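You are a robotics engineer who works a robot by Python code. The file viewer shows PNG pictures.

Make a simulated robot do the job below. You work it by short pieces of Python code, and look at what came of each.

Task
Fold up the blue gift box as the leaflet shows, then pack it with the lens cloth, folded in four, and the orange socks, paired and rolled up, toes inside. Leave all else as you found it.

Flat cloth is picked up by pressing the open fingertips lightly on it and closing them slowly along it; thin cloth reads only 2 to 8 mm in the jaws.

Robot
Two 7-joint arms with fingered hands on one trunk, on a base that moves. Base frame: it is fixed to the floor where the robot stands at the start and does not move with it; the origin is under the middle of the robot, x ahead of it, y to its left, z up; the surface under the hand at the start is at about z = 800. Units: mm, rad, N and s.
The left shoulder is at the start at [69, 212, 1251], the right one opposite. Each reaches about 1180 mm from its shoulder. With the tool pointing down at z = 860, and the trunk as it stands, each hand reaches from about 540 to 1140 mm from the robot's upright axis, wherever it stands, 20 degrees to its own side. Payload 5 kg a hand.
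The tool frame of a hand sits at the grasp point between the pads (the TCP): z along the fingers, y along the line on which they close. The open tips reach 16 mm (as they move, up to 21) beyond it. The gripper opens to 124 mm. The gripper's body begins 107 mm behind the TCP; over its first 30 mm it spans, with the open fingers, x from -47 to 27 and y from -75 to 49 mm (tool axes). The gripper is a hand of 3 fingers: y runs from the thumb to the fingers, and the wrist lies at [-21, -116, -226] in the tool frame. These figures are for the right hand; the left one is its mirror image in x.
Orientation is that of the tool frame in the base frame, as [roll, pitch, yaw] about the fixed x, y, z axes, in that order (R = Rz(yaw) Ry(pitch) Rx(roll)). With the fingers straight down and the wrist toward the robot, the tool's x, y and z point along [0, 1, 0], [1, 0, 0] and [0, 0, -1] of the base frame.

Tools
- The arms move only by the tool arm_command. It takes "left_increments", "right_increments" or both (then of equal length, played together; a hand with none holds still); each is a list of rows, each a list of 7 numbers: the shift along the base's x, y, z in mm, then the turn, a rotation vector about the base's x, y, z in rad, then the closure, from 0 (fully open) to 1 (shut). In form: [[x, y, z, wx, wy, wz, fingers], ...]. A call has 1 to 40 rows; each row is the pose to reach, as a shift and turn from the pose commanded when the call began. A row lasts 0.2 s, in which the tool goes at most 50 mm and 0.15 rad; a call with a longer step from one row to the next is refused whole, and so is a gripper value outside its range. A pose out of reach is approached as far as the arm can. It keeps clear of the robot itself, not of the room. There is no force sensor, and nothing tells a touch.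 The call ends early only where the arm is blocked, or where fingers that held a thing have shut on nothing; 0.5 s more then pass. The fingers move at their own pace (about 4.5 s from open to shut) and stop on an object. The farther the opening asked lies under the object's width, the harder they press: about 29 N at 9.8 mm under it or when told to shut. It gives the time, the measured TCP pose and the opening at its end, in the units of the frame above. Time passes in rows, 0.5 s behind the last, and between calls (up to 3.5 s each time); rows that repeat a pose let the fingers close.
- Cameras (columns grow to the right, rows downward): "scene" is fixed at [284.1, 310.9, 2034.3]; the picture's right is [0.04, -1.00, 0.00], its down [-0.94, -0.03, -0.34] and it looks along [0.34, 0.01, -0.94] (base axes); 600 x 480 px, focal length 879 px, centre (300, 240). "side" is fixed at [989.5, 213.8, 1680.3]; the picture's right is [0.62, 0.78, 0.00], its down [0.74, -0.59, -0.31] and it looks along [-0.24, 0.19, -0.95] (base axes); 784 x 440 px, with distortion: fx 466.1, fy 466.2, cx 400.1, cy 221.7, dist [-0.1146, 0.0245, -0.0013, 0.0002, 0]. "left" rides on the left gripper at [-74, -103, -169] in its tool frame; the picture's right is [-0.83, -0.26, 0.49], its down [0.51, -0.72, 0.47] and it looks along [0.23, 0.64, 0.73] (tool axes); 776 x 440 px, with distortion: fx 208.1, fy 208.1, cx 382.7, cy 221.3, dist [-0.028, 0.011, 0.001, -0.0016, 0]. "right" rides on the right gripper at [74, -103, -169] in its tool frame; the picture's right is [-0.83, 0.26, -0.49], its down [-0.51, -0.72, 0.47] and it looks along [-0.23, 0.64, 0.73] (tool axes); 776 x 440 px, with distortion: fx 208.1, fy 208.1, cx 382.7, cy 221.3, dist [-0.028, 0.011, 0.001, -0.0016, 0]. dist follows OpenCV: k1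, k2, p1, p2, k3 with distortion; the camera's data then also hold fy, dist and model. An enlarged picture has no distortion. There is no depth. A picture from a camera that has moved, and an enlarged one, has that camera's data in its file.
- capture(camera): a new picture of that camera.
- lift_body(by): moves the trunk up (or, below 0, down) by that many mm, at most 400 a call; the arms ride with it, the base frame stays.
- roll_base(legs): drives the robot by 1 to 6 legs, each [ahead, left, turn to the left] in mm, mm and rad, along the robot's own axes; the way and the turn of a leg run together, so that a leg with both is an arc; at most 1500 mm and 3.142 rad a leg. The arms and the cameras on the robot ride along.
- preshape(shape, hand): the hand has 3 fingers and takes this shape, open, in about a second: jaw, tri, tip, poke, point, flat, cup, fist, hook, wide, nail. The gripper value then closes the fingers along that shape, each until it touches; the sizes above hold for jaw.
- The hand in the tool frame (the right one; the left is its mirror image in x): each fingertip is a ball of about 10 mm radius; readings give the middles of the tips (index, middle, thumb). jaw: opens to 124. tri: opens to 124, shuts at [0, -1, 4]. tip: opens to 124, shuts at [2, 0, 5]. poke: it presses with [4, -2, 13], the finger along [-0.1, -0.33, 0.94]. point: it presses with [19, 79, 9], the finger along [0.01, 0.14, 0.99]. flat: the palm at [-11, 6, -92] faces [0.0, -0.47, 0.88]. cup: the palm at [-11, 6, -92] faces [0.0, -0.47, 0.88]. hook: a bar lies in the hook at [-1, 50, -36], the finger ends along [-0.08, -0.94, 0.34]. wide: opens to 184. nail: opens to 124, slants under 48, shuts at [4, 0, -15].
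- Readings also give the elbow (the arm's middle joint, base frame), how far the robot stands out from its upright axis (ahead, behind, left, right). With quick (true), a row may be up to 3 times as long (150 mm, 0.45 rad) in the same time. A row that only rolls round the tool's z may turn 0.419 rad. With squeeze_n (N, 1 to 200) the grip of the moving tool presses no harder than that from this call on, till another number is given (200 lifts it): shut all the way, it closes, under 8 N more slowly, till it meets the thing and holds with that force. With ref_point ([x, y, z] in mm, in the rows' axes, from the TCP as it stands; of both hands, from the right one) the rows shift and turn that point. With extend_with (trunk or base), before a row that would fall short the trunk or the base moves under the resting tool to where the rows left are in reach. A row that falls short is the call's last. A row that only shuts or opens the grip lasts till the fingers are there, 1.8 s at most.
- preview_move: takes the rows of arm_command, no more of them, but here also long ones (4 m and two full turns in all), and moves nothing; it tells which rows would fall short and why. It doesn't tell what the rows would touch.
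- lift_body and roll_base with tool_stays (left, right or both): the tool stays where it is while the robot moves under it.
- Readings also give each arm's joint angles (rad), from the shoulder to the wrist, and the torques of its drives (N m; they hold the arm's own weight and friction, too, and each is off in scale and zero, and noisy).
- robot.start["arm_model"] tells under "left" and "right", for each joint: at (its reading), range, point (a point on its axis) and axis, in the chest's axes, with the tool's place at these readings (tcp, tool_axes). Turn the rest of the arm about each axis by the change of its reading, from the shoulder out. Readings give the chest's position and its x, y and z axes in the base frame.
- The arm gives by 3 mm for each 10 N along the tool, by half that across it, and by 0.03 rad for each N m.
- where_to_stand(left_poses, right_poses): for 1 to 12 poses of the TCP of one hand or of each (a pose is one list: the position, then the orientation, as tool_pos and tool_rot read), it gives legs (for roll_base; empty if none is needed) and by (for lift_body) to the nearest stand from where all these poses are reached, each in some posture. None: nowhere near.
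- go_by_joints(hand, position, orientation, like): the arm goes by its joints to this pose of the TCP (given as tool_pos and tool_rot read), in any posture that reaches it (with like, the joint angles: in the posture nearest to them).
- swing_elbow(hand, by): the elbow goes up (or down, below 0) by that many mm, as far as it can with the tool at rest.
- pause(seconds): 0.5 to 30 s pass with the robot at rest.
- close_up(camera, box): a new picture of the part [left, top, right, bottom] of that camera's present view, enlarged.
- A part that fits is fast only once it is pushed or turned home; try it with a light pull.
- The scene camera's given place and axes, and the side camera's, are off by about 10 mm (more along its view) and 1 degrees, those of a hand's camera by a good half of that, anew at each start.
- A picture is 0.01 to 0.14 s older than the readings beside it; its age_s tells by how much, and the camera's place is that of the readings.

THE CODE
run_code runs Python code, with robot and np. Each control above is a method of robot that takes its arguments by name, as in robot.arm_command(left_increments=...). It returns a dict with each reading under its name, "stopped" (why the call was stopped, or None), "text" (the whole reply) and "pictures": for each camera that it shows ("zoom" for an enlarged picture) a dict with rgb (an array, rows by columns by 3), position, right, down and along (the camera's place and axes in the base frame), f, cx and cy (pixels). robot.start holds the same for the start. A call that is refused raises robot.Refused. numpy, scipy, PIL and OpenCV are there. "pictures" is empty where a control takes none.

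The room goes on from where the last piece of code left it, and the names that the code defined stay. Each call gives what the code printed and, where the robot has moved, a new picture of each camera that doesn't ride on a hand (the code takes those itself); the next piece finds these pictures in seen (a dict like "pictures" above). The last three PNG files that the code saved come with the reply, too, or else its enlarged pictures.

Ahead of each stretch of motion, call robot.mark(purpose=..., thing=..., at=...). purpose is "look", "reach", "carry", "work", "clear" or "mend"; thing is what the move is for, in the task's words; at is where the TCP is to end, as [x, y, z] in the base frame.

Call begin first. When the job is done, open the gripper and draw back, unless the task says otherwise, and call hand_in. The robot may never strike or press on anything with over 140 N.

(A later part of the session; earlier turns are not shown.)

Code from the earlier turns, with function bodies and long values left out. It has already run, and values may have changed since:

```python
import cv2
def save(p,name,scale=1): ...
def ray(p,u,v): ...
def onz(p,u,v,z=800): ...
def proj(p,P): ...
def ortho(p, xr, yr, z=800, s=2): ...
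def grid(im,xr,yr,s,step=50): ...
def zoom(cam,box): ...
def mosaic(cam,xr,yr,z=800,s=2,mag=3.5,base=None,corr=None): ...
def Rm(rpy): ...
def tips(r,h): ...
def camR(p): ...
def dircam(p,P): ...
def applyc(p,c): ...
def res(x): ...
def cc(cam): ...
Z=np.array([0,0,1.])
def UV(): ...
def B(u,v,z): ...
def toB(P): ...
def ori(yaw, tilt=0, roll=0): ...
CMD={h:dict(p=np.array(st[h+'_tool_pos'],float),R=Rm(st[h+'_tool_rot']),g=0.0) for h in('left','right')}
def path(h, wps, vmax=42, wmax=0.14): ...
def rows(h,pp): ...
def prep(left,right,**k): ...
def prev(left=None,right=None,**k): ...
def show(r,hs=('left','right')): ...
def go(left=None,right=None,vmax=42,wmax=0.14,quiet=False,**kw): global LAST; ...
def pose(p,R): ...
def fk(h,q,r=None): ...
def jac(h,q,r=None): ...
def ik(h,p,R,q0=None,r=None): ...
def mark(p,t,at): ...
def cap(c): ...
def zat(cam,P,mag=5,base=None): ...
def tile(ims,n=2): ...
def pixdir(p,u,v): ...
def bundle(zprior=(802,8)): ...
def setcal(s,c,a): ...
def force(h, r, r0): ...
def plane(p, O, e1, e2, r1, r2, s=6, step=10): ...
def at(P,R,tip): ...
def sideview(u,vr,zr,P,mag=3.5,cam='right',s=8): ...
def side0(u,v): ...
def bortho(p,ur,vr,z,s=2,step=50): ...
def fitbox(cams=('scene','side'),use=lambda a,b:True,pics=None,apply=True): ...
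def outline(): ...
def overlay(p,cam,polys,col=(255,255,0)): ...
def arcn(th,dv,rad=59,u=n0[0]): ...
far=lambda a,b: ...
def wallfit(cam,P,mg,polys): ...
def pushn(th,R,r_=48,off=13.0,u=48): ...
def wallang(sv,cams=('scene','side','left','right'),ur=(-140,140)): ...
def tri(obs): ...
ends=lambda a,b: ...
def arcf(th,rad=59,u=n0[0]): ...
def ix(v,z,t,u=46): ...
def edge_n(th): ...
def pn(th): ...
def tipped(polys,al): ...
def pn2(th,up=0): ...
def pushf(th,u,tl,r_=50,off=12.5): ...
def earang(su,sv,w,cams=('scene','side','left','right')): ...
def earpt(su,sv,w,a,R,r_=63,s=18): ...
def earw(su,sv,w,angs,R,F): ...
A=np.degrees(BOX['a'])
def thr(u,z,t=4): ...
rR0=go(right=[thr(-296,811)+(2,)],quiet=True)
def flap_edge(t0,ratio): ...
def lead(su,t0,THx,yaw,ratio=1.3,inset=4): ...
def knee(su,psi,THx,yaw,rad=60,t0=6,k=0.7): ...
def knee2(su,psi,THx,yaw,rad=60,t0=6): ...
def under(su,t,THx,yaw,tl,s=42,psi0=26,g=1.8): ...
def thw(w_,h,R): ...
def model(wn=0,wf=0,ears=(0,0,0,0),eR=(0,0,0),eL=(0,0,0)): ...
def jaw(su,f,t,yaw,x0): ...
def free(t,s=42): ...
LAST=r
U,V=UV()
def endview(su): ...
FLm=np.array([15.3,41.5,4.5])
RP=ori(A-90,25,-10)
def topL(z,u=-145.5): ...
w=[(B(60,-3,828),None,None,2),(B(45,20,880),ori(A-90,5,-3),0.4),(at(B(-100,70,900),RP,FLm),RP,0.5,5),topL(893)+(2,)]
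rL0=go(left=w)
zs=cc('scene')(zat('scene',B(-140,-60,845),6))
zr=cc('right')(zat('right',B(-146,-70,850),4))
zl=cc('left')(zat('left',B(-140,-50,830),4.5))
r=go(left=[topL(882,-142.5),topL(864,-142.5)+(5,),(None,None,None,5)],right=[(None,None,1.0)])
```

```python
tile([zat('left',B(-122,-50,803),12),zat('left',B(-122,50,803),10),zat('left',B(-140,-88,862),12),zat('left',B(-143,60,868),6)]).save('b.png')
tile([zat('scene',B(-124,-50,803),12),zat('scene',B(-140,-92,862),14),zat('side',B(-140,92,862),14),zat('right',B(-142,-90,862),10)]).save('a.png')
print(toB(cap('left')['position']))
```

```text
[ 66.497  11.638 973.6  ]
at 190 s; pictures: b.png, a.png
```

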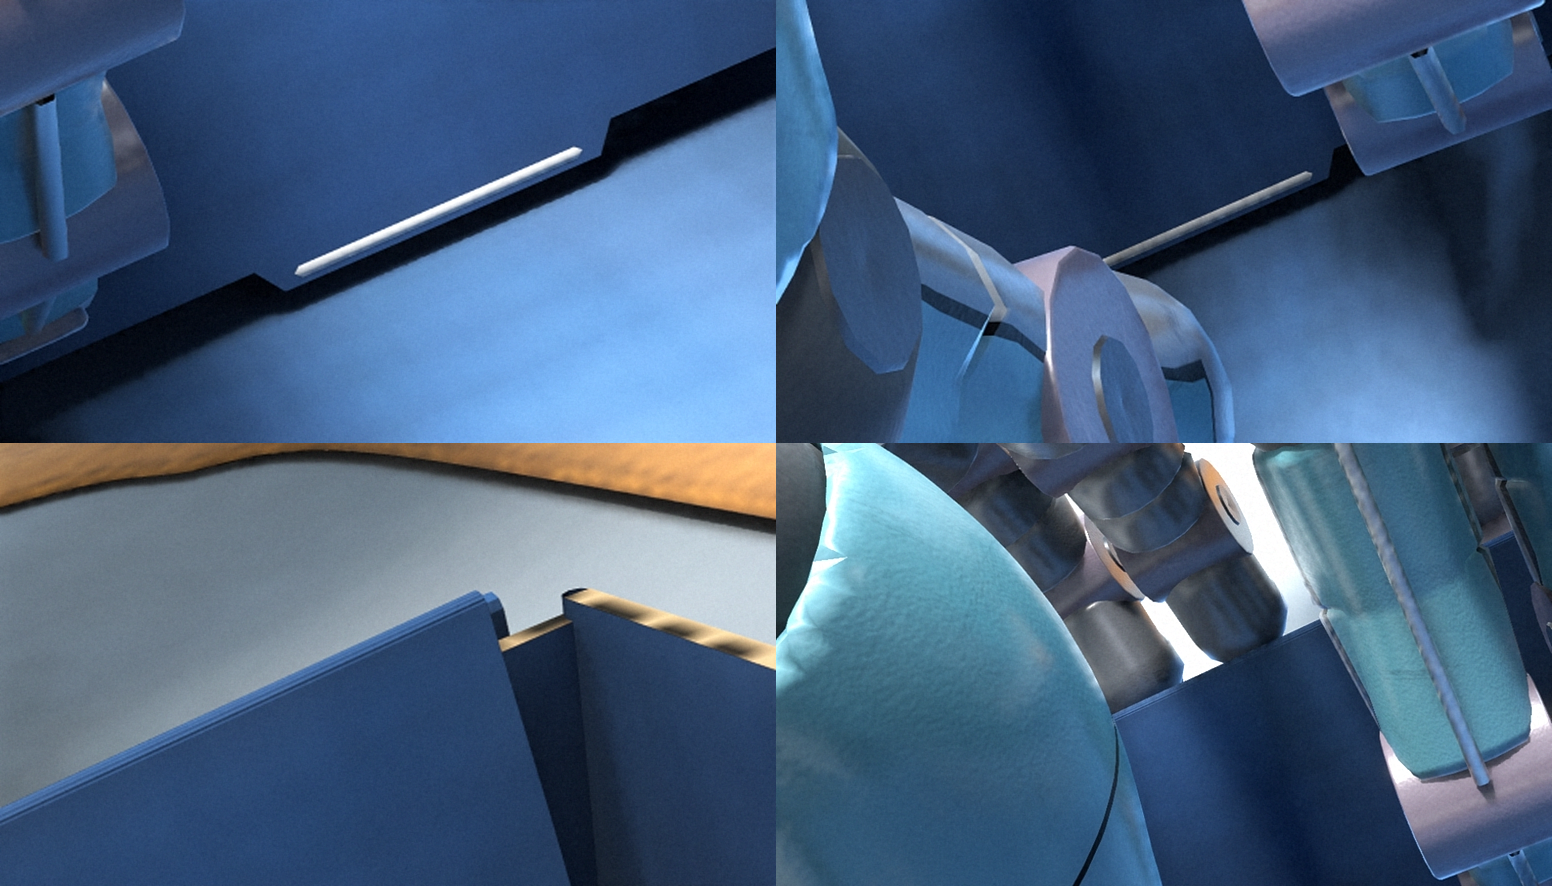

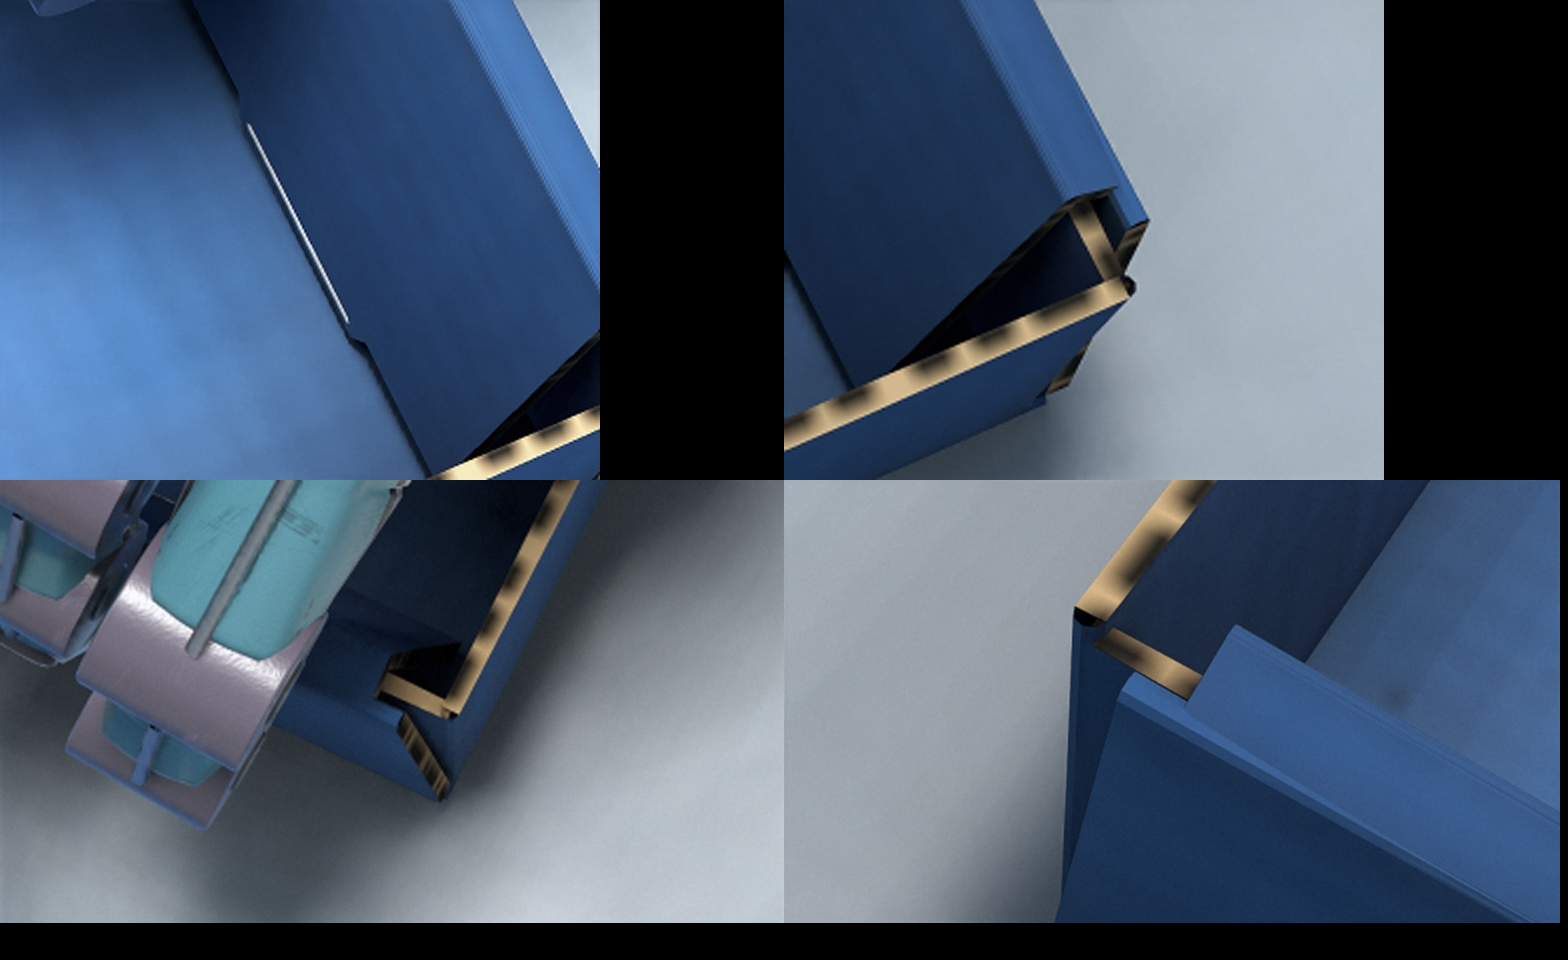

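```python
zs=cc('scene')(zat('scene',B(-140,-92,862),14)); zr=cc('right')(zat('right',B(-142,-90,862),10)); zl=cc('left')(zat('left',B(-140,-88,862),12)); zd=cc('side')(zat('side',B(-140,92,862),14))
for nm,ob in dict(apex=[(zs,288,200),(zr,452,146),(zl,480,149)],c1=[(zs,362,219),(zr,343,197),(zl,495,153)],wall=[(zs,344,284),(zr,300,133),(zl,577,151)]).items():
    P,e=tri(ob); print(nm,toB(P),e, toB(tri(ob[:2])[0]),toB(tri([ob[0],ob[2]])[0]))
print(toB(onz(zd,385,665-480,867)),toB(onz(zd,452,713-480,862.5)))
T=tips(LAST,'left'); ims=[]
for c,mg in(('side',9),('scene',9),('left',6),('right',4)):
    z=zat(c,T[1],mg); im=np.ascontiguousarray(z['rgb']).copy(); q=cc(c)(z)
    for t in T[:2]:
        uv=proj(q,t)[0]; cv2.circle(im,(int(uv[0]),int(uv[1])),int(10*q['f']/((t-q['position'])@q['along'])),(255,0,0),1)
    ims.append(im)
tile(ims).save('a.png')
```

```text
apex [-136.814  -91.057  867.961] [2.8, 2.3, 4.5] [-138.509  -89.032  869.513] [-136.733  -92.309  868.532]
c1 [-143.254  -95.353  864.209] [3.4, 2.0, 4.8] [-145.16   -93.232  866.787] [-143.368  -96.489  864.562]
wall [-139.234 -100.53   862.759] [3.3, 1.8, 4.6] [-141.111  -98.415  864.888] [-139.007 -101.471  863.446]
[-136.943   89.826  867.   ] [-138.135   99.68   862.5  ]
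at 190 s; pictures: a.png
```

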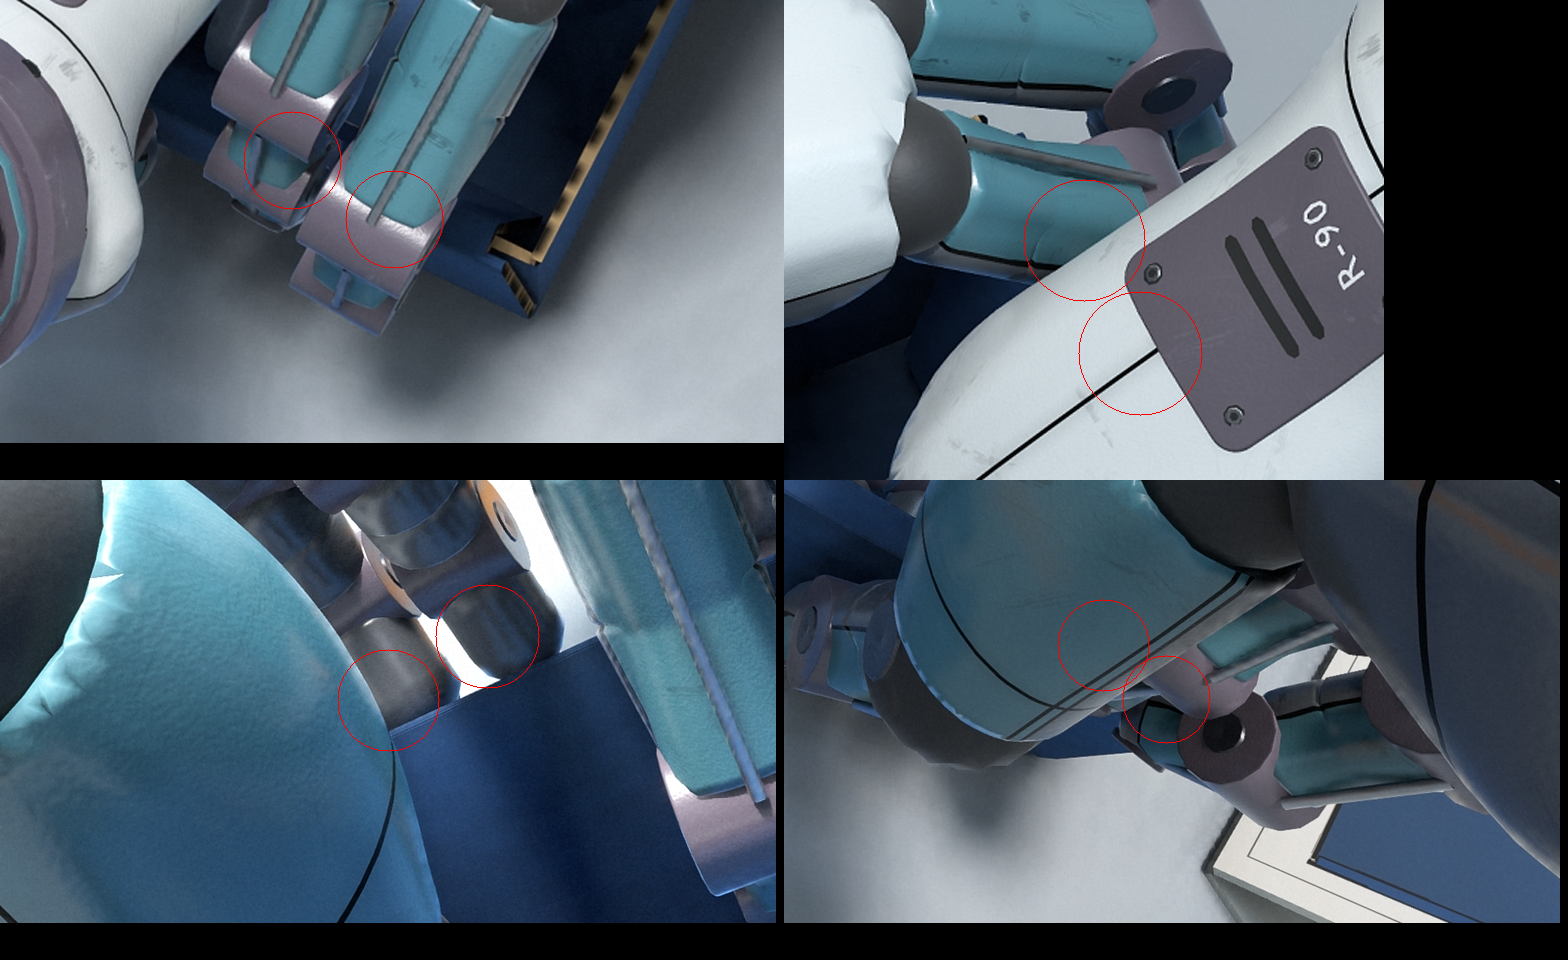

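```python
mark('work','blue gift box',topL(858,-133)[0])
r=go(left=[topL(884,-144)+(2,),topL(886,-133),topL(876,-133),topL(858,-133)+(4,),(None,None,None,4)],right=[(None,None,1.0)]); print(toB(tips(r,'left')),force('left',r,rL0)); print(toB(tips(r,'right')))
def endview2():
    return tile([zat('scene',B(-132,-70,840),8),zat('side',B(-135,70,850),8),zat('left',B(-130,-55,830),5),zat('left',B(-135,60,868),6)])
endview2().save('b.png')
```

```text
t 193.1
left [767.0, 260.0, 861.2] err [ 0.9 -0.2 14.3] [-0.031 -0.033  0.   ] w 62.9 tips [[-7.9, 39.9, 5.1], [15.5, 43.0, 5.5], [0.3, -42.3, 3.0]] 
   q [1.0, 0.67, -0.318, 1.381, 1.784, -1.283, -1.047] tau [15.01, 18.21, -0.22, 0.51, -5.75, -1.21, -0.15]
right [735.1, 193.6, 830.5] err [ 1.2  0.2 -0.6] [ 0.     0.    -0.004] w 16.8 tips [[7.7, 15.6, 3.7], [-16.1, 17.0, 4.2], [0.7, -15.1, 1.9]] 
   q [1.7, 0.11, -1.431, 1.11, 1.717, -1.25, -1.115] tau [45.68, -5.8, 15.51, 6.72, 1.95, -0.76, 0.19]
[[-130.053   47.577  876.19 ]
 [-134.846   70.594  874.048]
 [ -56.79    56.605  839.047]] [ 0.952 -3.915 28.345]
[[-124.091   -8.465  825.192]
 [-122.84    15.34   824.548]
 [-154.462   -1.579  830.187]]
at 193 s; pictures: scene, side, b.png
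```

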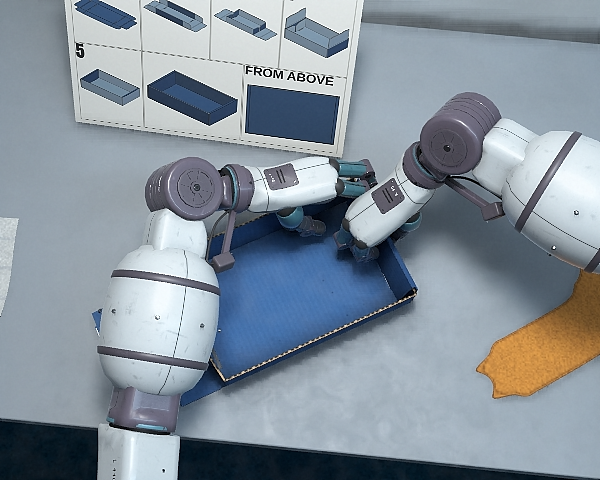

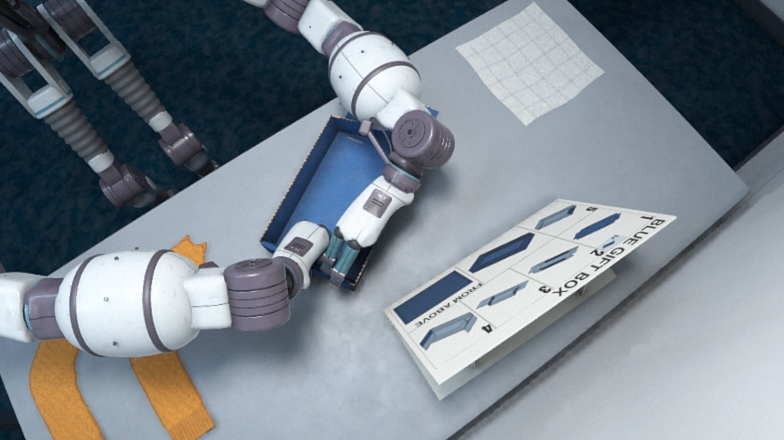

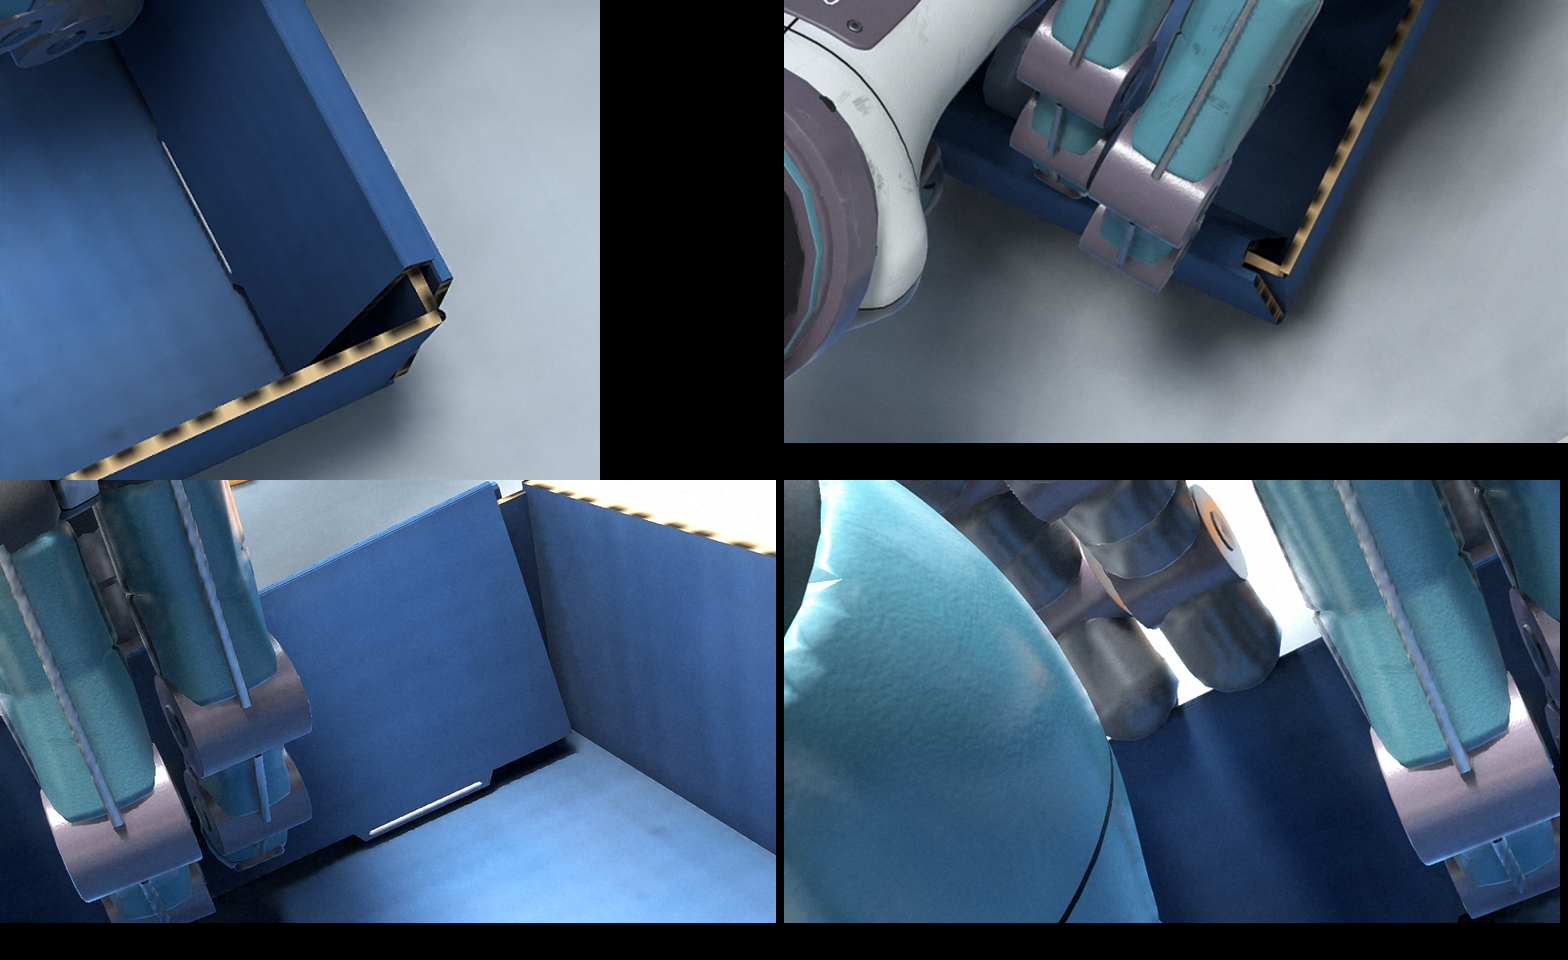

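```python
p=CMD['right']['p'].copy()
mark('work','blue gift box',p-3*U)
r=go(right=[(None,None,0.84),(None,None,None,2),(p-1*U,None,1.0),(p-3.5*U,None,None,3),(None,None,None,5)],left=[(None,None,None,3),topL(869,-133)+(2,)]); print(force('left',r,rL0),force('right',r,rR0)); print(toB(tips(r,'right')))
endview2().save('b.png')
```

```text
t 196.0
left [767.5, 258.8, 863.6] err [ 1.4 -1.4  5.7] [-0.013 -0.015 -0.   ] w 61.8 tips [[-7.9, 39.9, 5.1], [14.6, 40.2, 4.0], [0.3, -42.3, 3.0]] 
   q [1.012, 0.674, -0.33, 1.389, 1.77, -1.29, -1.018] tau [24.76, 19.78, 6.44, 6.06, -1.97, -0.97, 0.08]
right [735.9, 191.5, 830.8] err [ 0.5  1.2 -0.3] [ 0.003  0.004 -0.004] w 10.7 tips [[10.5, 13.3, 4.1], [-15.7, 14.0, 4.0], [-0.2, -11.2, 1.9]] 
   q [1.7, 0.115, -1.428, 1.115, 1.719, -1.253, -1.115] tau [46.89, -2.02, 15.4, 4.61, 0.53, -0.23, 0.01]
[ 4.281 -4.477 11.157] [-2.259  2.249  1.627]
[[-128.628  -11.463  825.406]
 [-128.02    14.74   825.383]
 [-152.824   -0.844  830.034]]
at 196 s; pictures: scene, side, b.png
```

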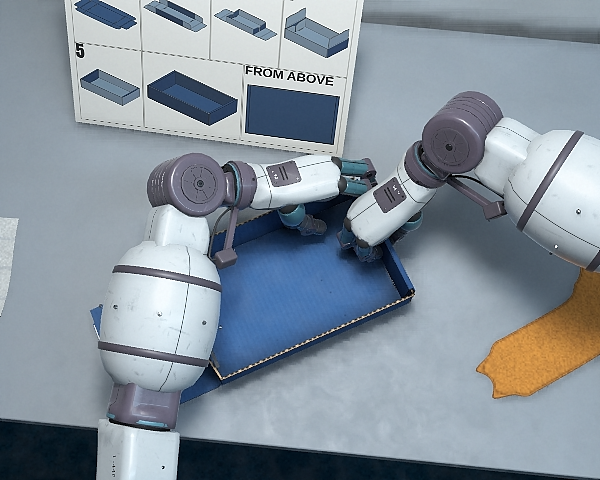

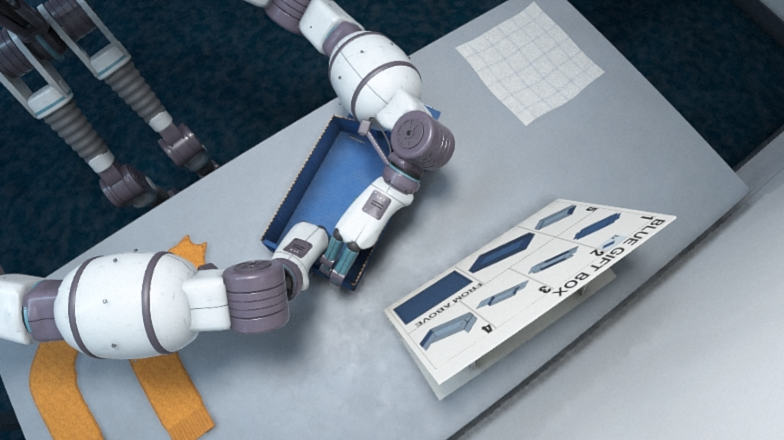

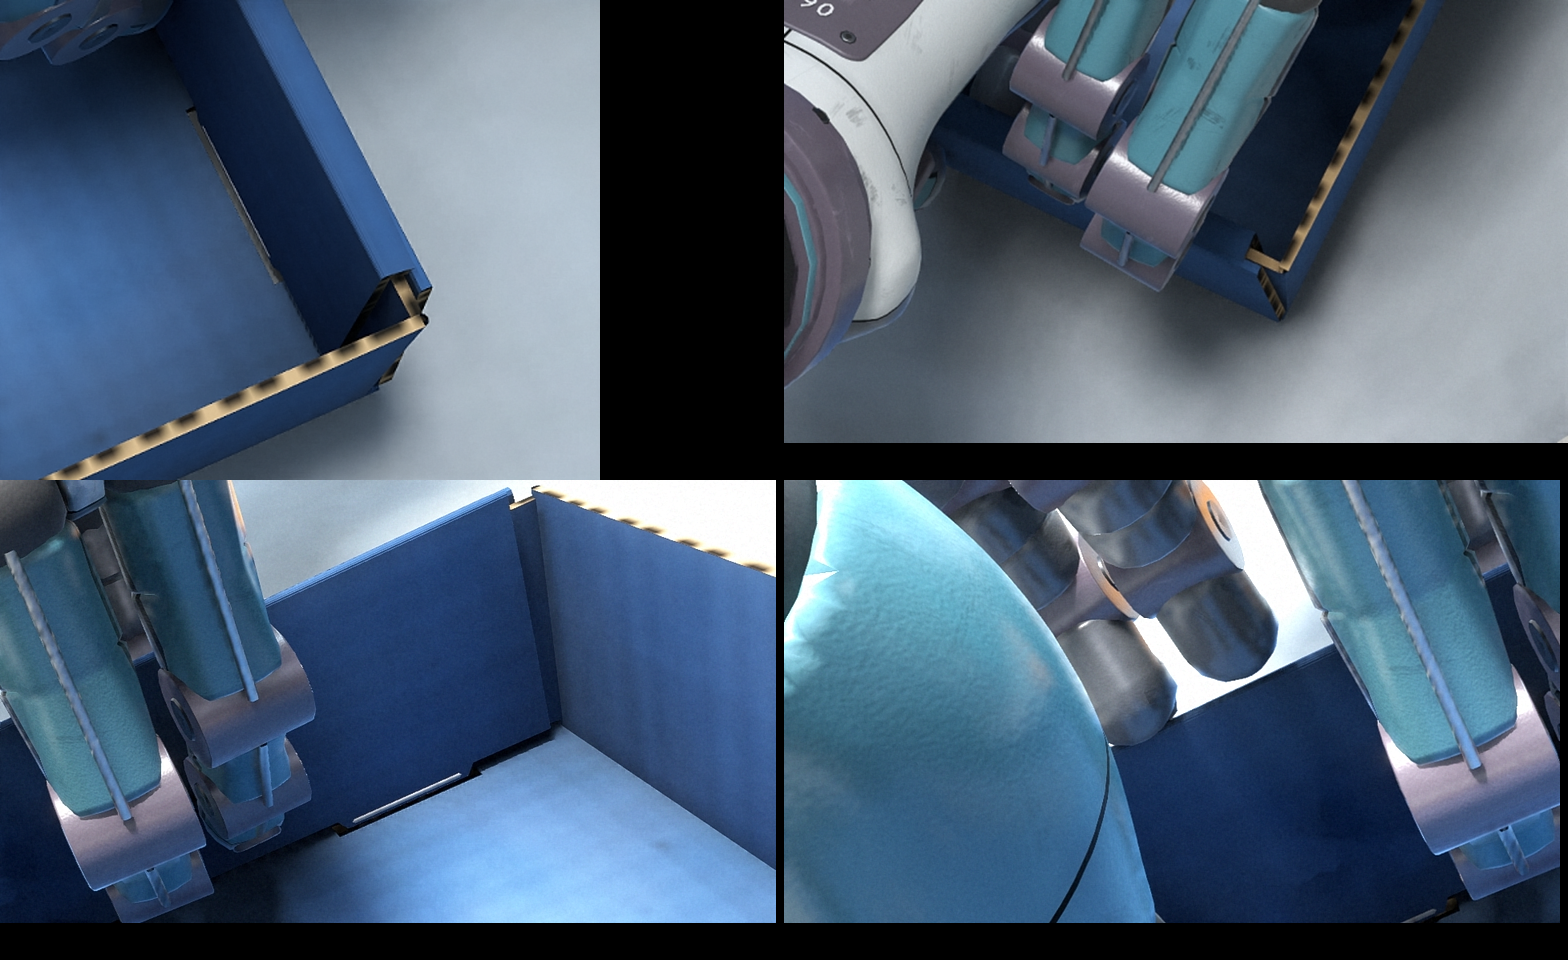

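```python
endview2().save('a.png')
tile([cap('scene'),cap('side'),cap('left'),cap('right')]).save('b.png')
show(LAST)
```

```text
left [767.5, 258.8, 863.6] err [ 1.4 -1.4  5.7] [-0.013 -0.015 -0.   ] w 61.8 tips [[-7.9, 39.9, 5.1], [14.6, 40.2, 4.0], [0.3, -42.3, 3.0]] 
   q [1.012, 0.674, -0.33, 1.389, 1.77, -1.29, -1.018] tau [24.76, 19.78, 6.44, 6.06, -1.97, -0.97, 0.08]
right [735.9, 191.5, 830.8] err [ 0.5  1.2 -0.3] [ 0.003  0.004 -0.004] w 10.7 tips [[10.5, 13.3, 4.1], [-15.7, 14.0, 4.0], [-0.2, -11.2, 1.9]] 
   q [1.7, 0.115, -1.428, 1.115, 1.719, -1.253, -1.115] tau [46.89, -2.02, 15.4, 4.61, 0.53, -0.23, 0.01]
at 196 s; pictures: a.png, b.png
```

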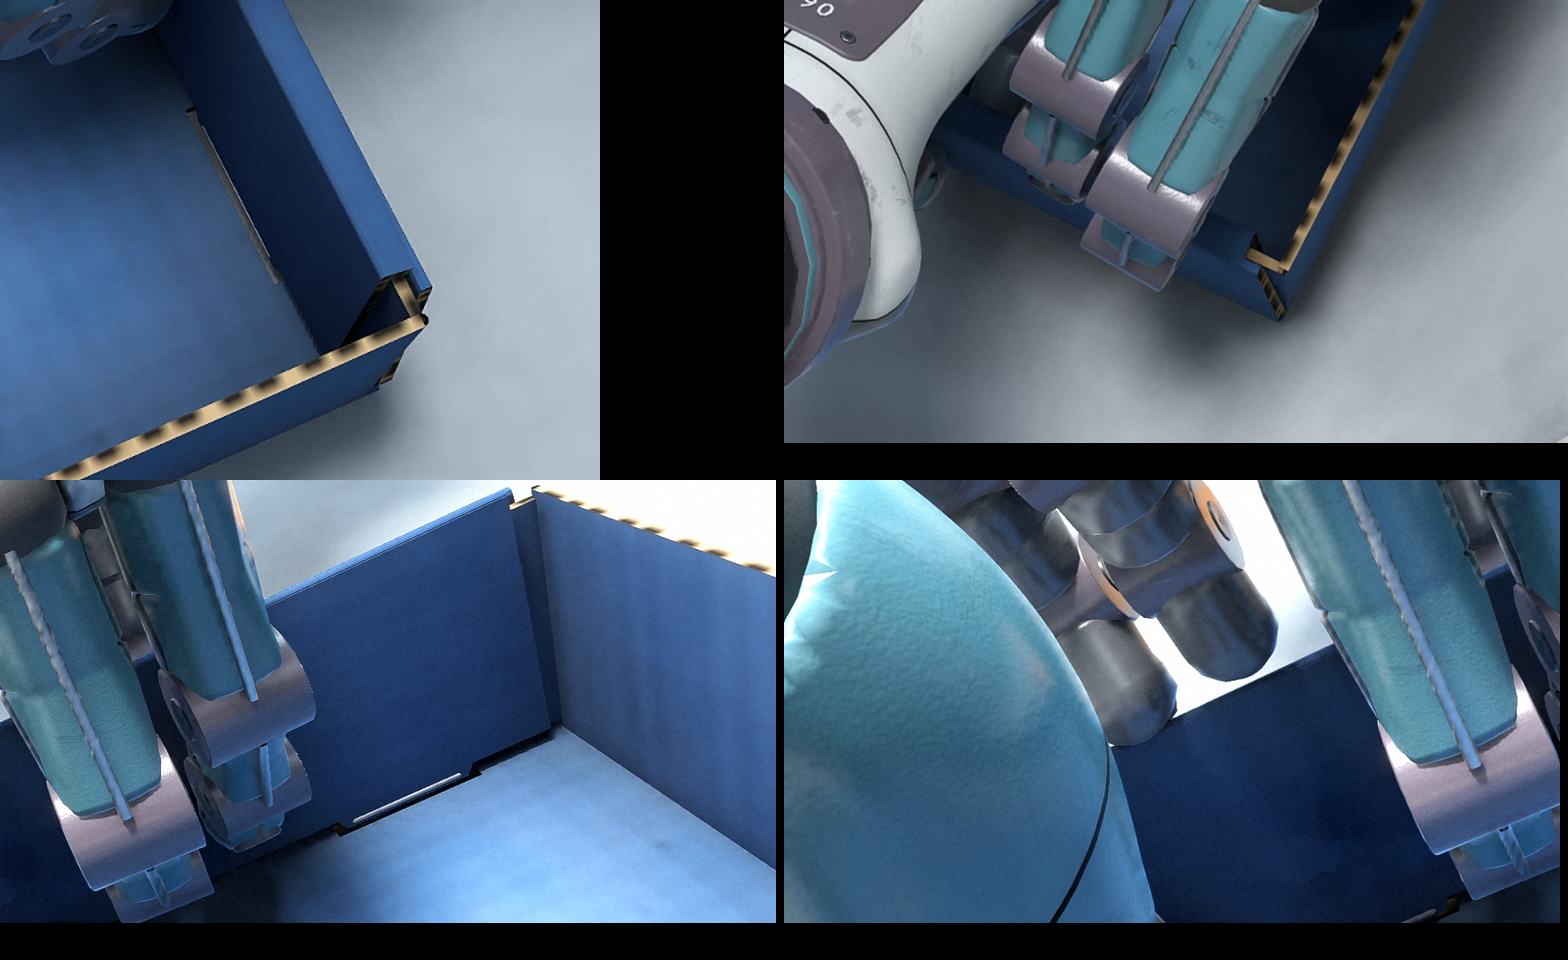

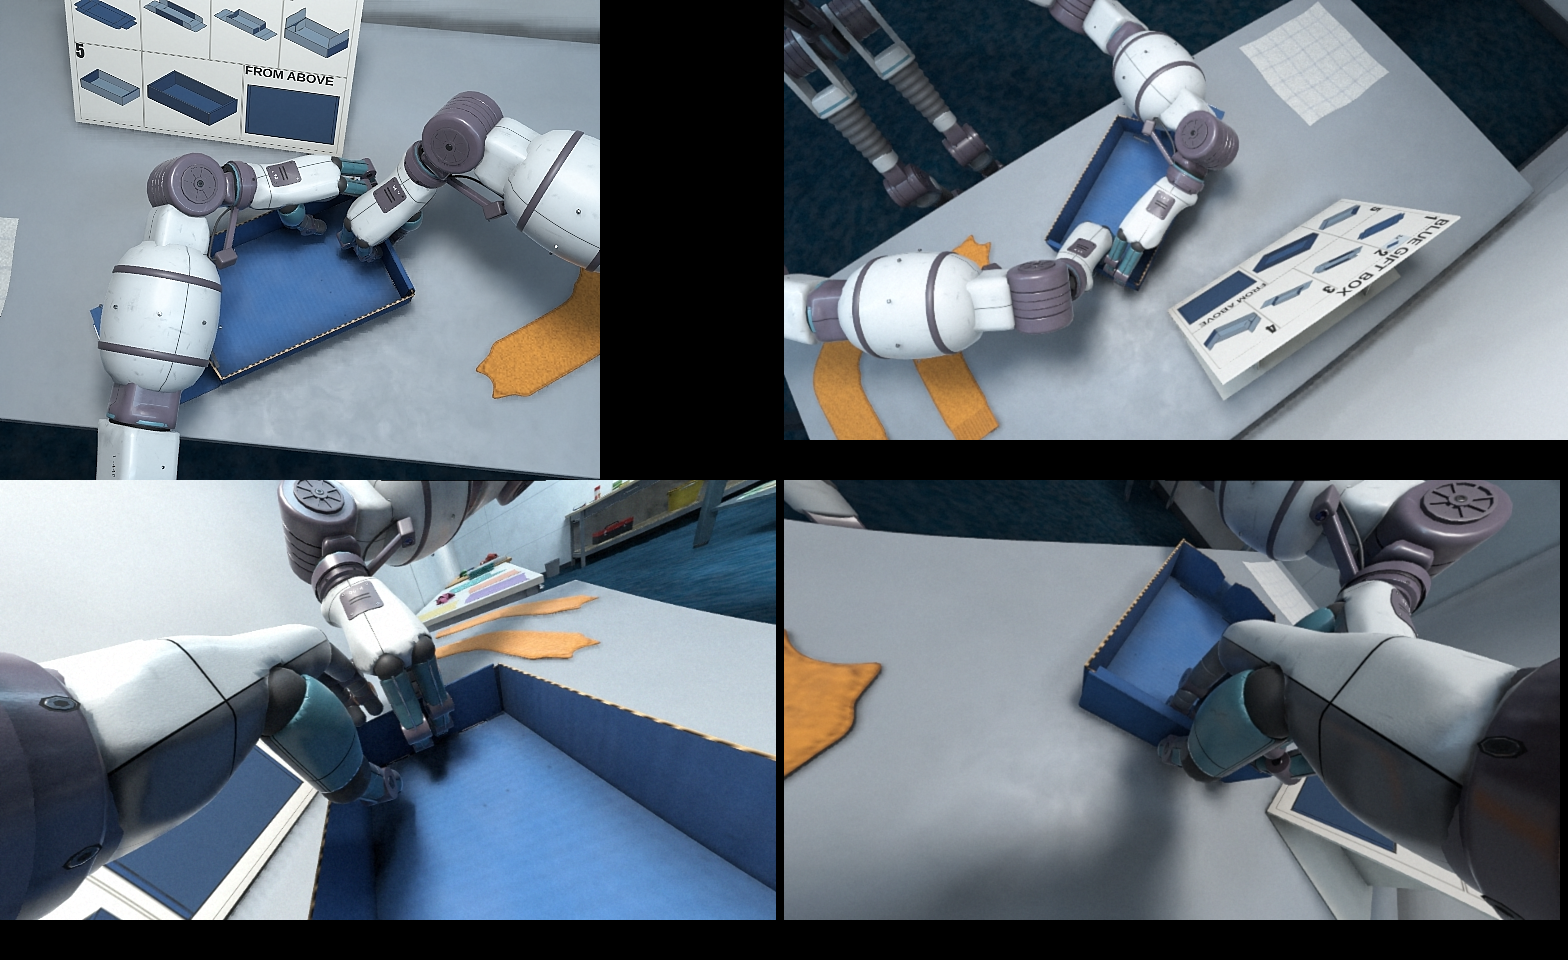

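```python
mark('work','blue gift box: press the right inner wall down into its slots',topL(855,-133)[0])
c=CMD['right']
r=go(left=[topL(855,-133)+(3,)],right=[(c['p']-8*Z,c['R'],1.0,3)])
print(r['text'])
endview2().save('a.png')
```

```text
t 197.1
left [766.2, 261.0, 860.3] err [ 0.1  0.8 16.4] [-0.031 -0.036  0.004] w 64.1 tips [[-8.1, 42.0, 5.6], [14.9, 42.4, 4.3], [0.3, -42.3, 3.0]] 
   q [0.997, 0.668, -0.314, 1.377, 1.782, -1.281, -1.052] tau [14.19, 16.89, -1.25, 0.52, -5.77, -1.58, -0.11]
right [735.6, 191.7, 830.2] err [0.2 1.4 7.1] [ 0.006 -0.001 -0.005] w 10.7 tips [[8.4, 11.9, 4.4], [-14.9, 12.3, 4.0], [-0.2, -11.2, 1.9]] 
   q [1.695, 0.112, -1.426, 1.107, 1.716, -1.25, -1.122] tau [36.19, -3.06, 7.75, 4.57, 0.11, -0.9, 0.02]
clock: 197.1
left_tool_pos: [766.2, 261.0, 860.3]
left_tool_rot: [2.657, 0.136, 0.367]
left_width: 64.1
left_shape: jaw
left_fingertips: [[-8.1, 42.0, 5.6], [14.9, 42.4, 4.3], [0.3, -42.3, 3.0]]
left_joint angles: [0.997, 0.668, -0.314, 1.377, 1.782, -1.281, -1.052]
left_joint torques: [14.19, 16.89, -1.25, 0.52, -5.77, -1.58, -0.11]
left_elbow: [295.1, 498.8, 940.9]
right_tool_pos: [735.6, 191.7, 830.2]
right_tool_rot: [-3.042, 0.004, -2.703]
right_width: 10.7
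right_shape: jaw
right_fingertips: [[8.4, 11.9, 4.4], [-14.9, 12.3, 4.0], [-0.2, -11.2, 1.9]]
right_joint angles: [1.695, 0.112, -1.426, 1.107, 1.716, -1.25, -1.122]
right_joint torques: [36.19, -3.06, 7.75, 4.57, 0.11, -0.9, 0.02]
right_elbow: [523.8, -230.0, 1100.0]
left joints allow a turn about the tool's z of: [2.094, -3.665]
right joints allow a turn about the tool's z of: [4.014, -1.396]
trunk travel left (down, up): [-445.0, 119.0]
robot x, y, heading: [-0.1, -1.5, 0.002]
stands out: [860.0, 260.0, 600.0, 320.0]
chest position: [46.9, -1.0, 1260.4]
chest axes: [[0.8991, 0.0004, -0.4377], [0.0, 1.0, 0.0008], [0.4377, -0.0007, 0.8991]]
at 197 s; pictures: scene, side, a.png
```

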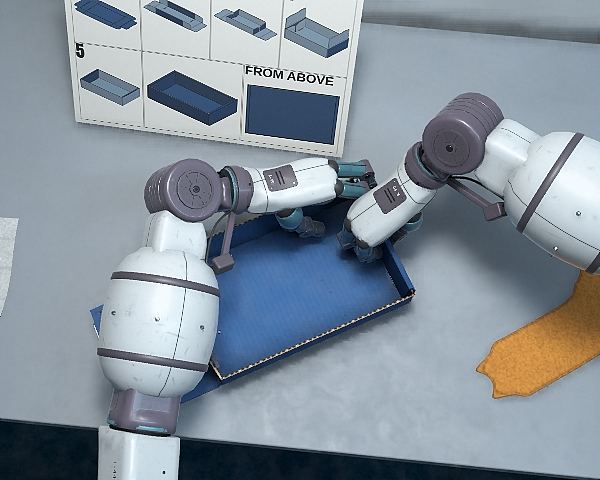

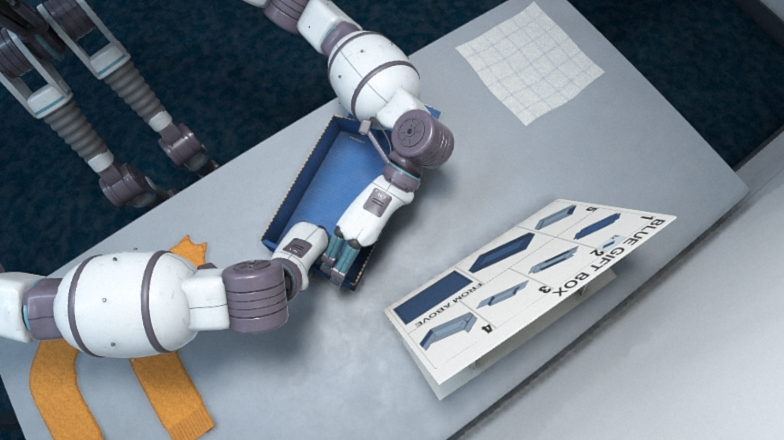

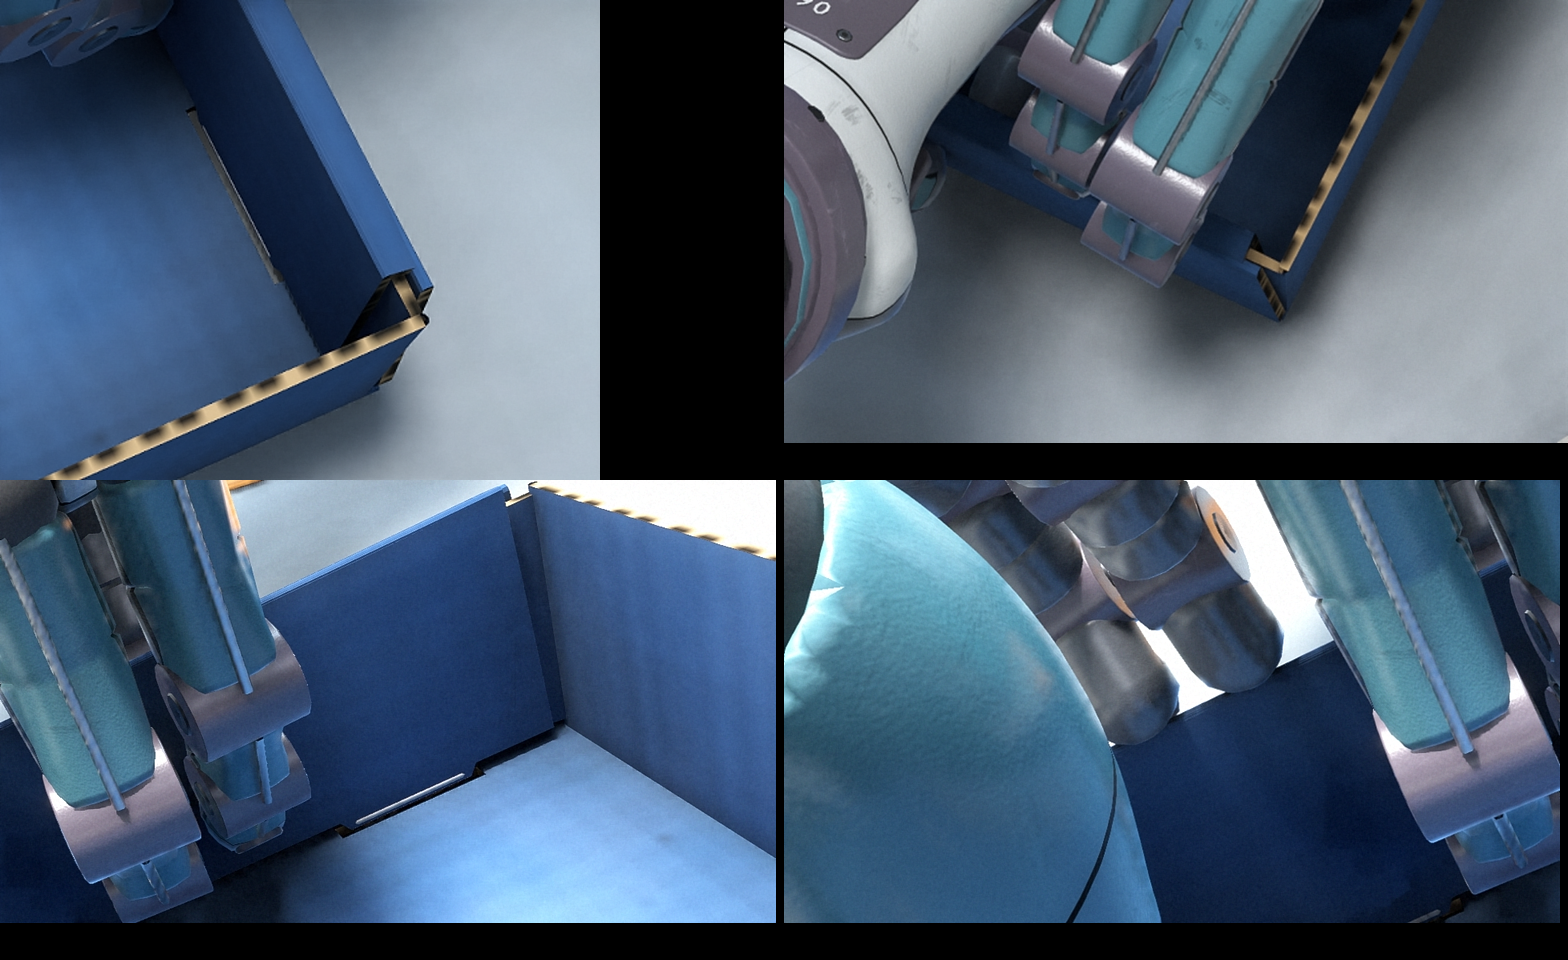

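```python
p=cap('left')
c=proj(cc('left')(p),B(-133,-49,803))[0]; print(c)
z1=zoom('left',[c[0]-30,c[1]-17,c[0]+30,c[1]+17])
z2=zat('scene',B(-133,-49,803),16)
z3=zoom('scene',[135,50,245,138])
z4=zoom('scene',[60,50,150,122])
tile([z1,z2,z3,z4]).save('a.png')
z5=zoom('scene',[240,60,350,150]); z6=zoom('scene',[270,0,360,72])
tile([z5,z6,zat('left',B(-133,49,803),8),zat('right',B(-140,-92,830),6)]).save('b.png')
```

```text
[467.384 242.265]
at 197 s; pictures: a.png, b.png
```

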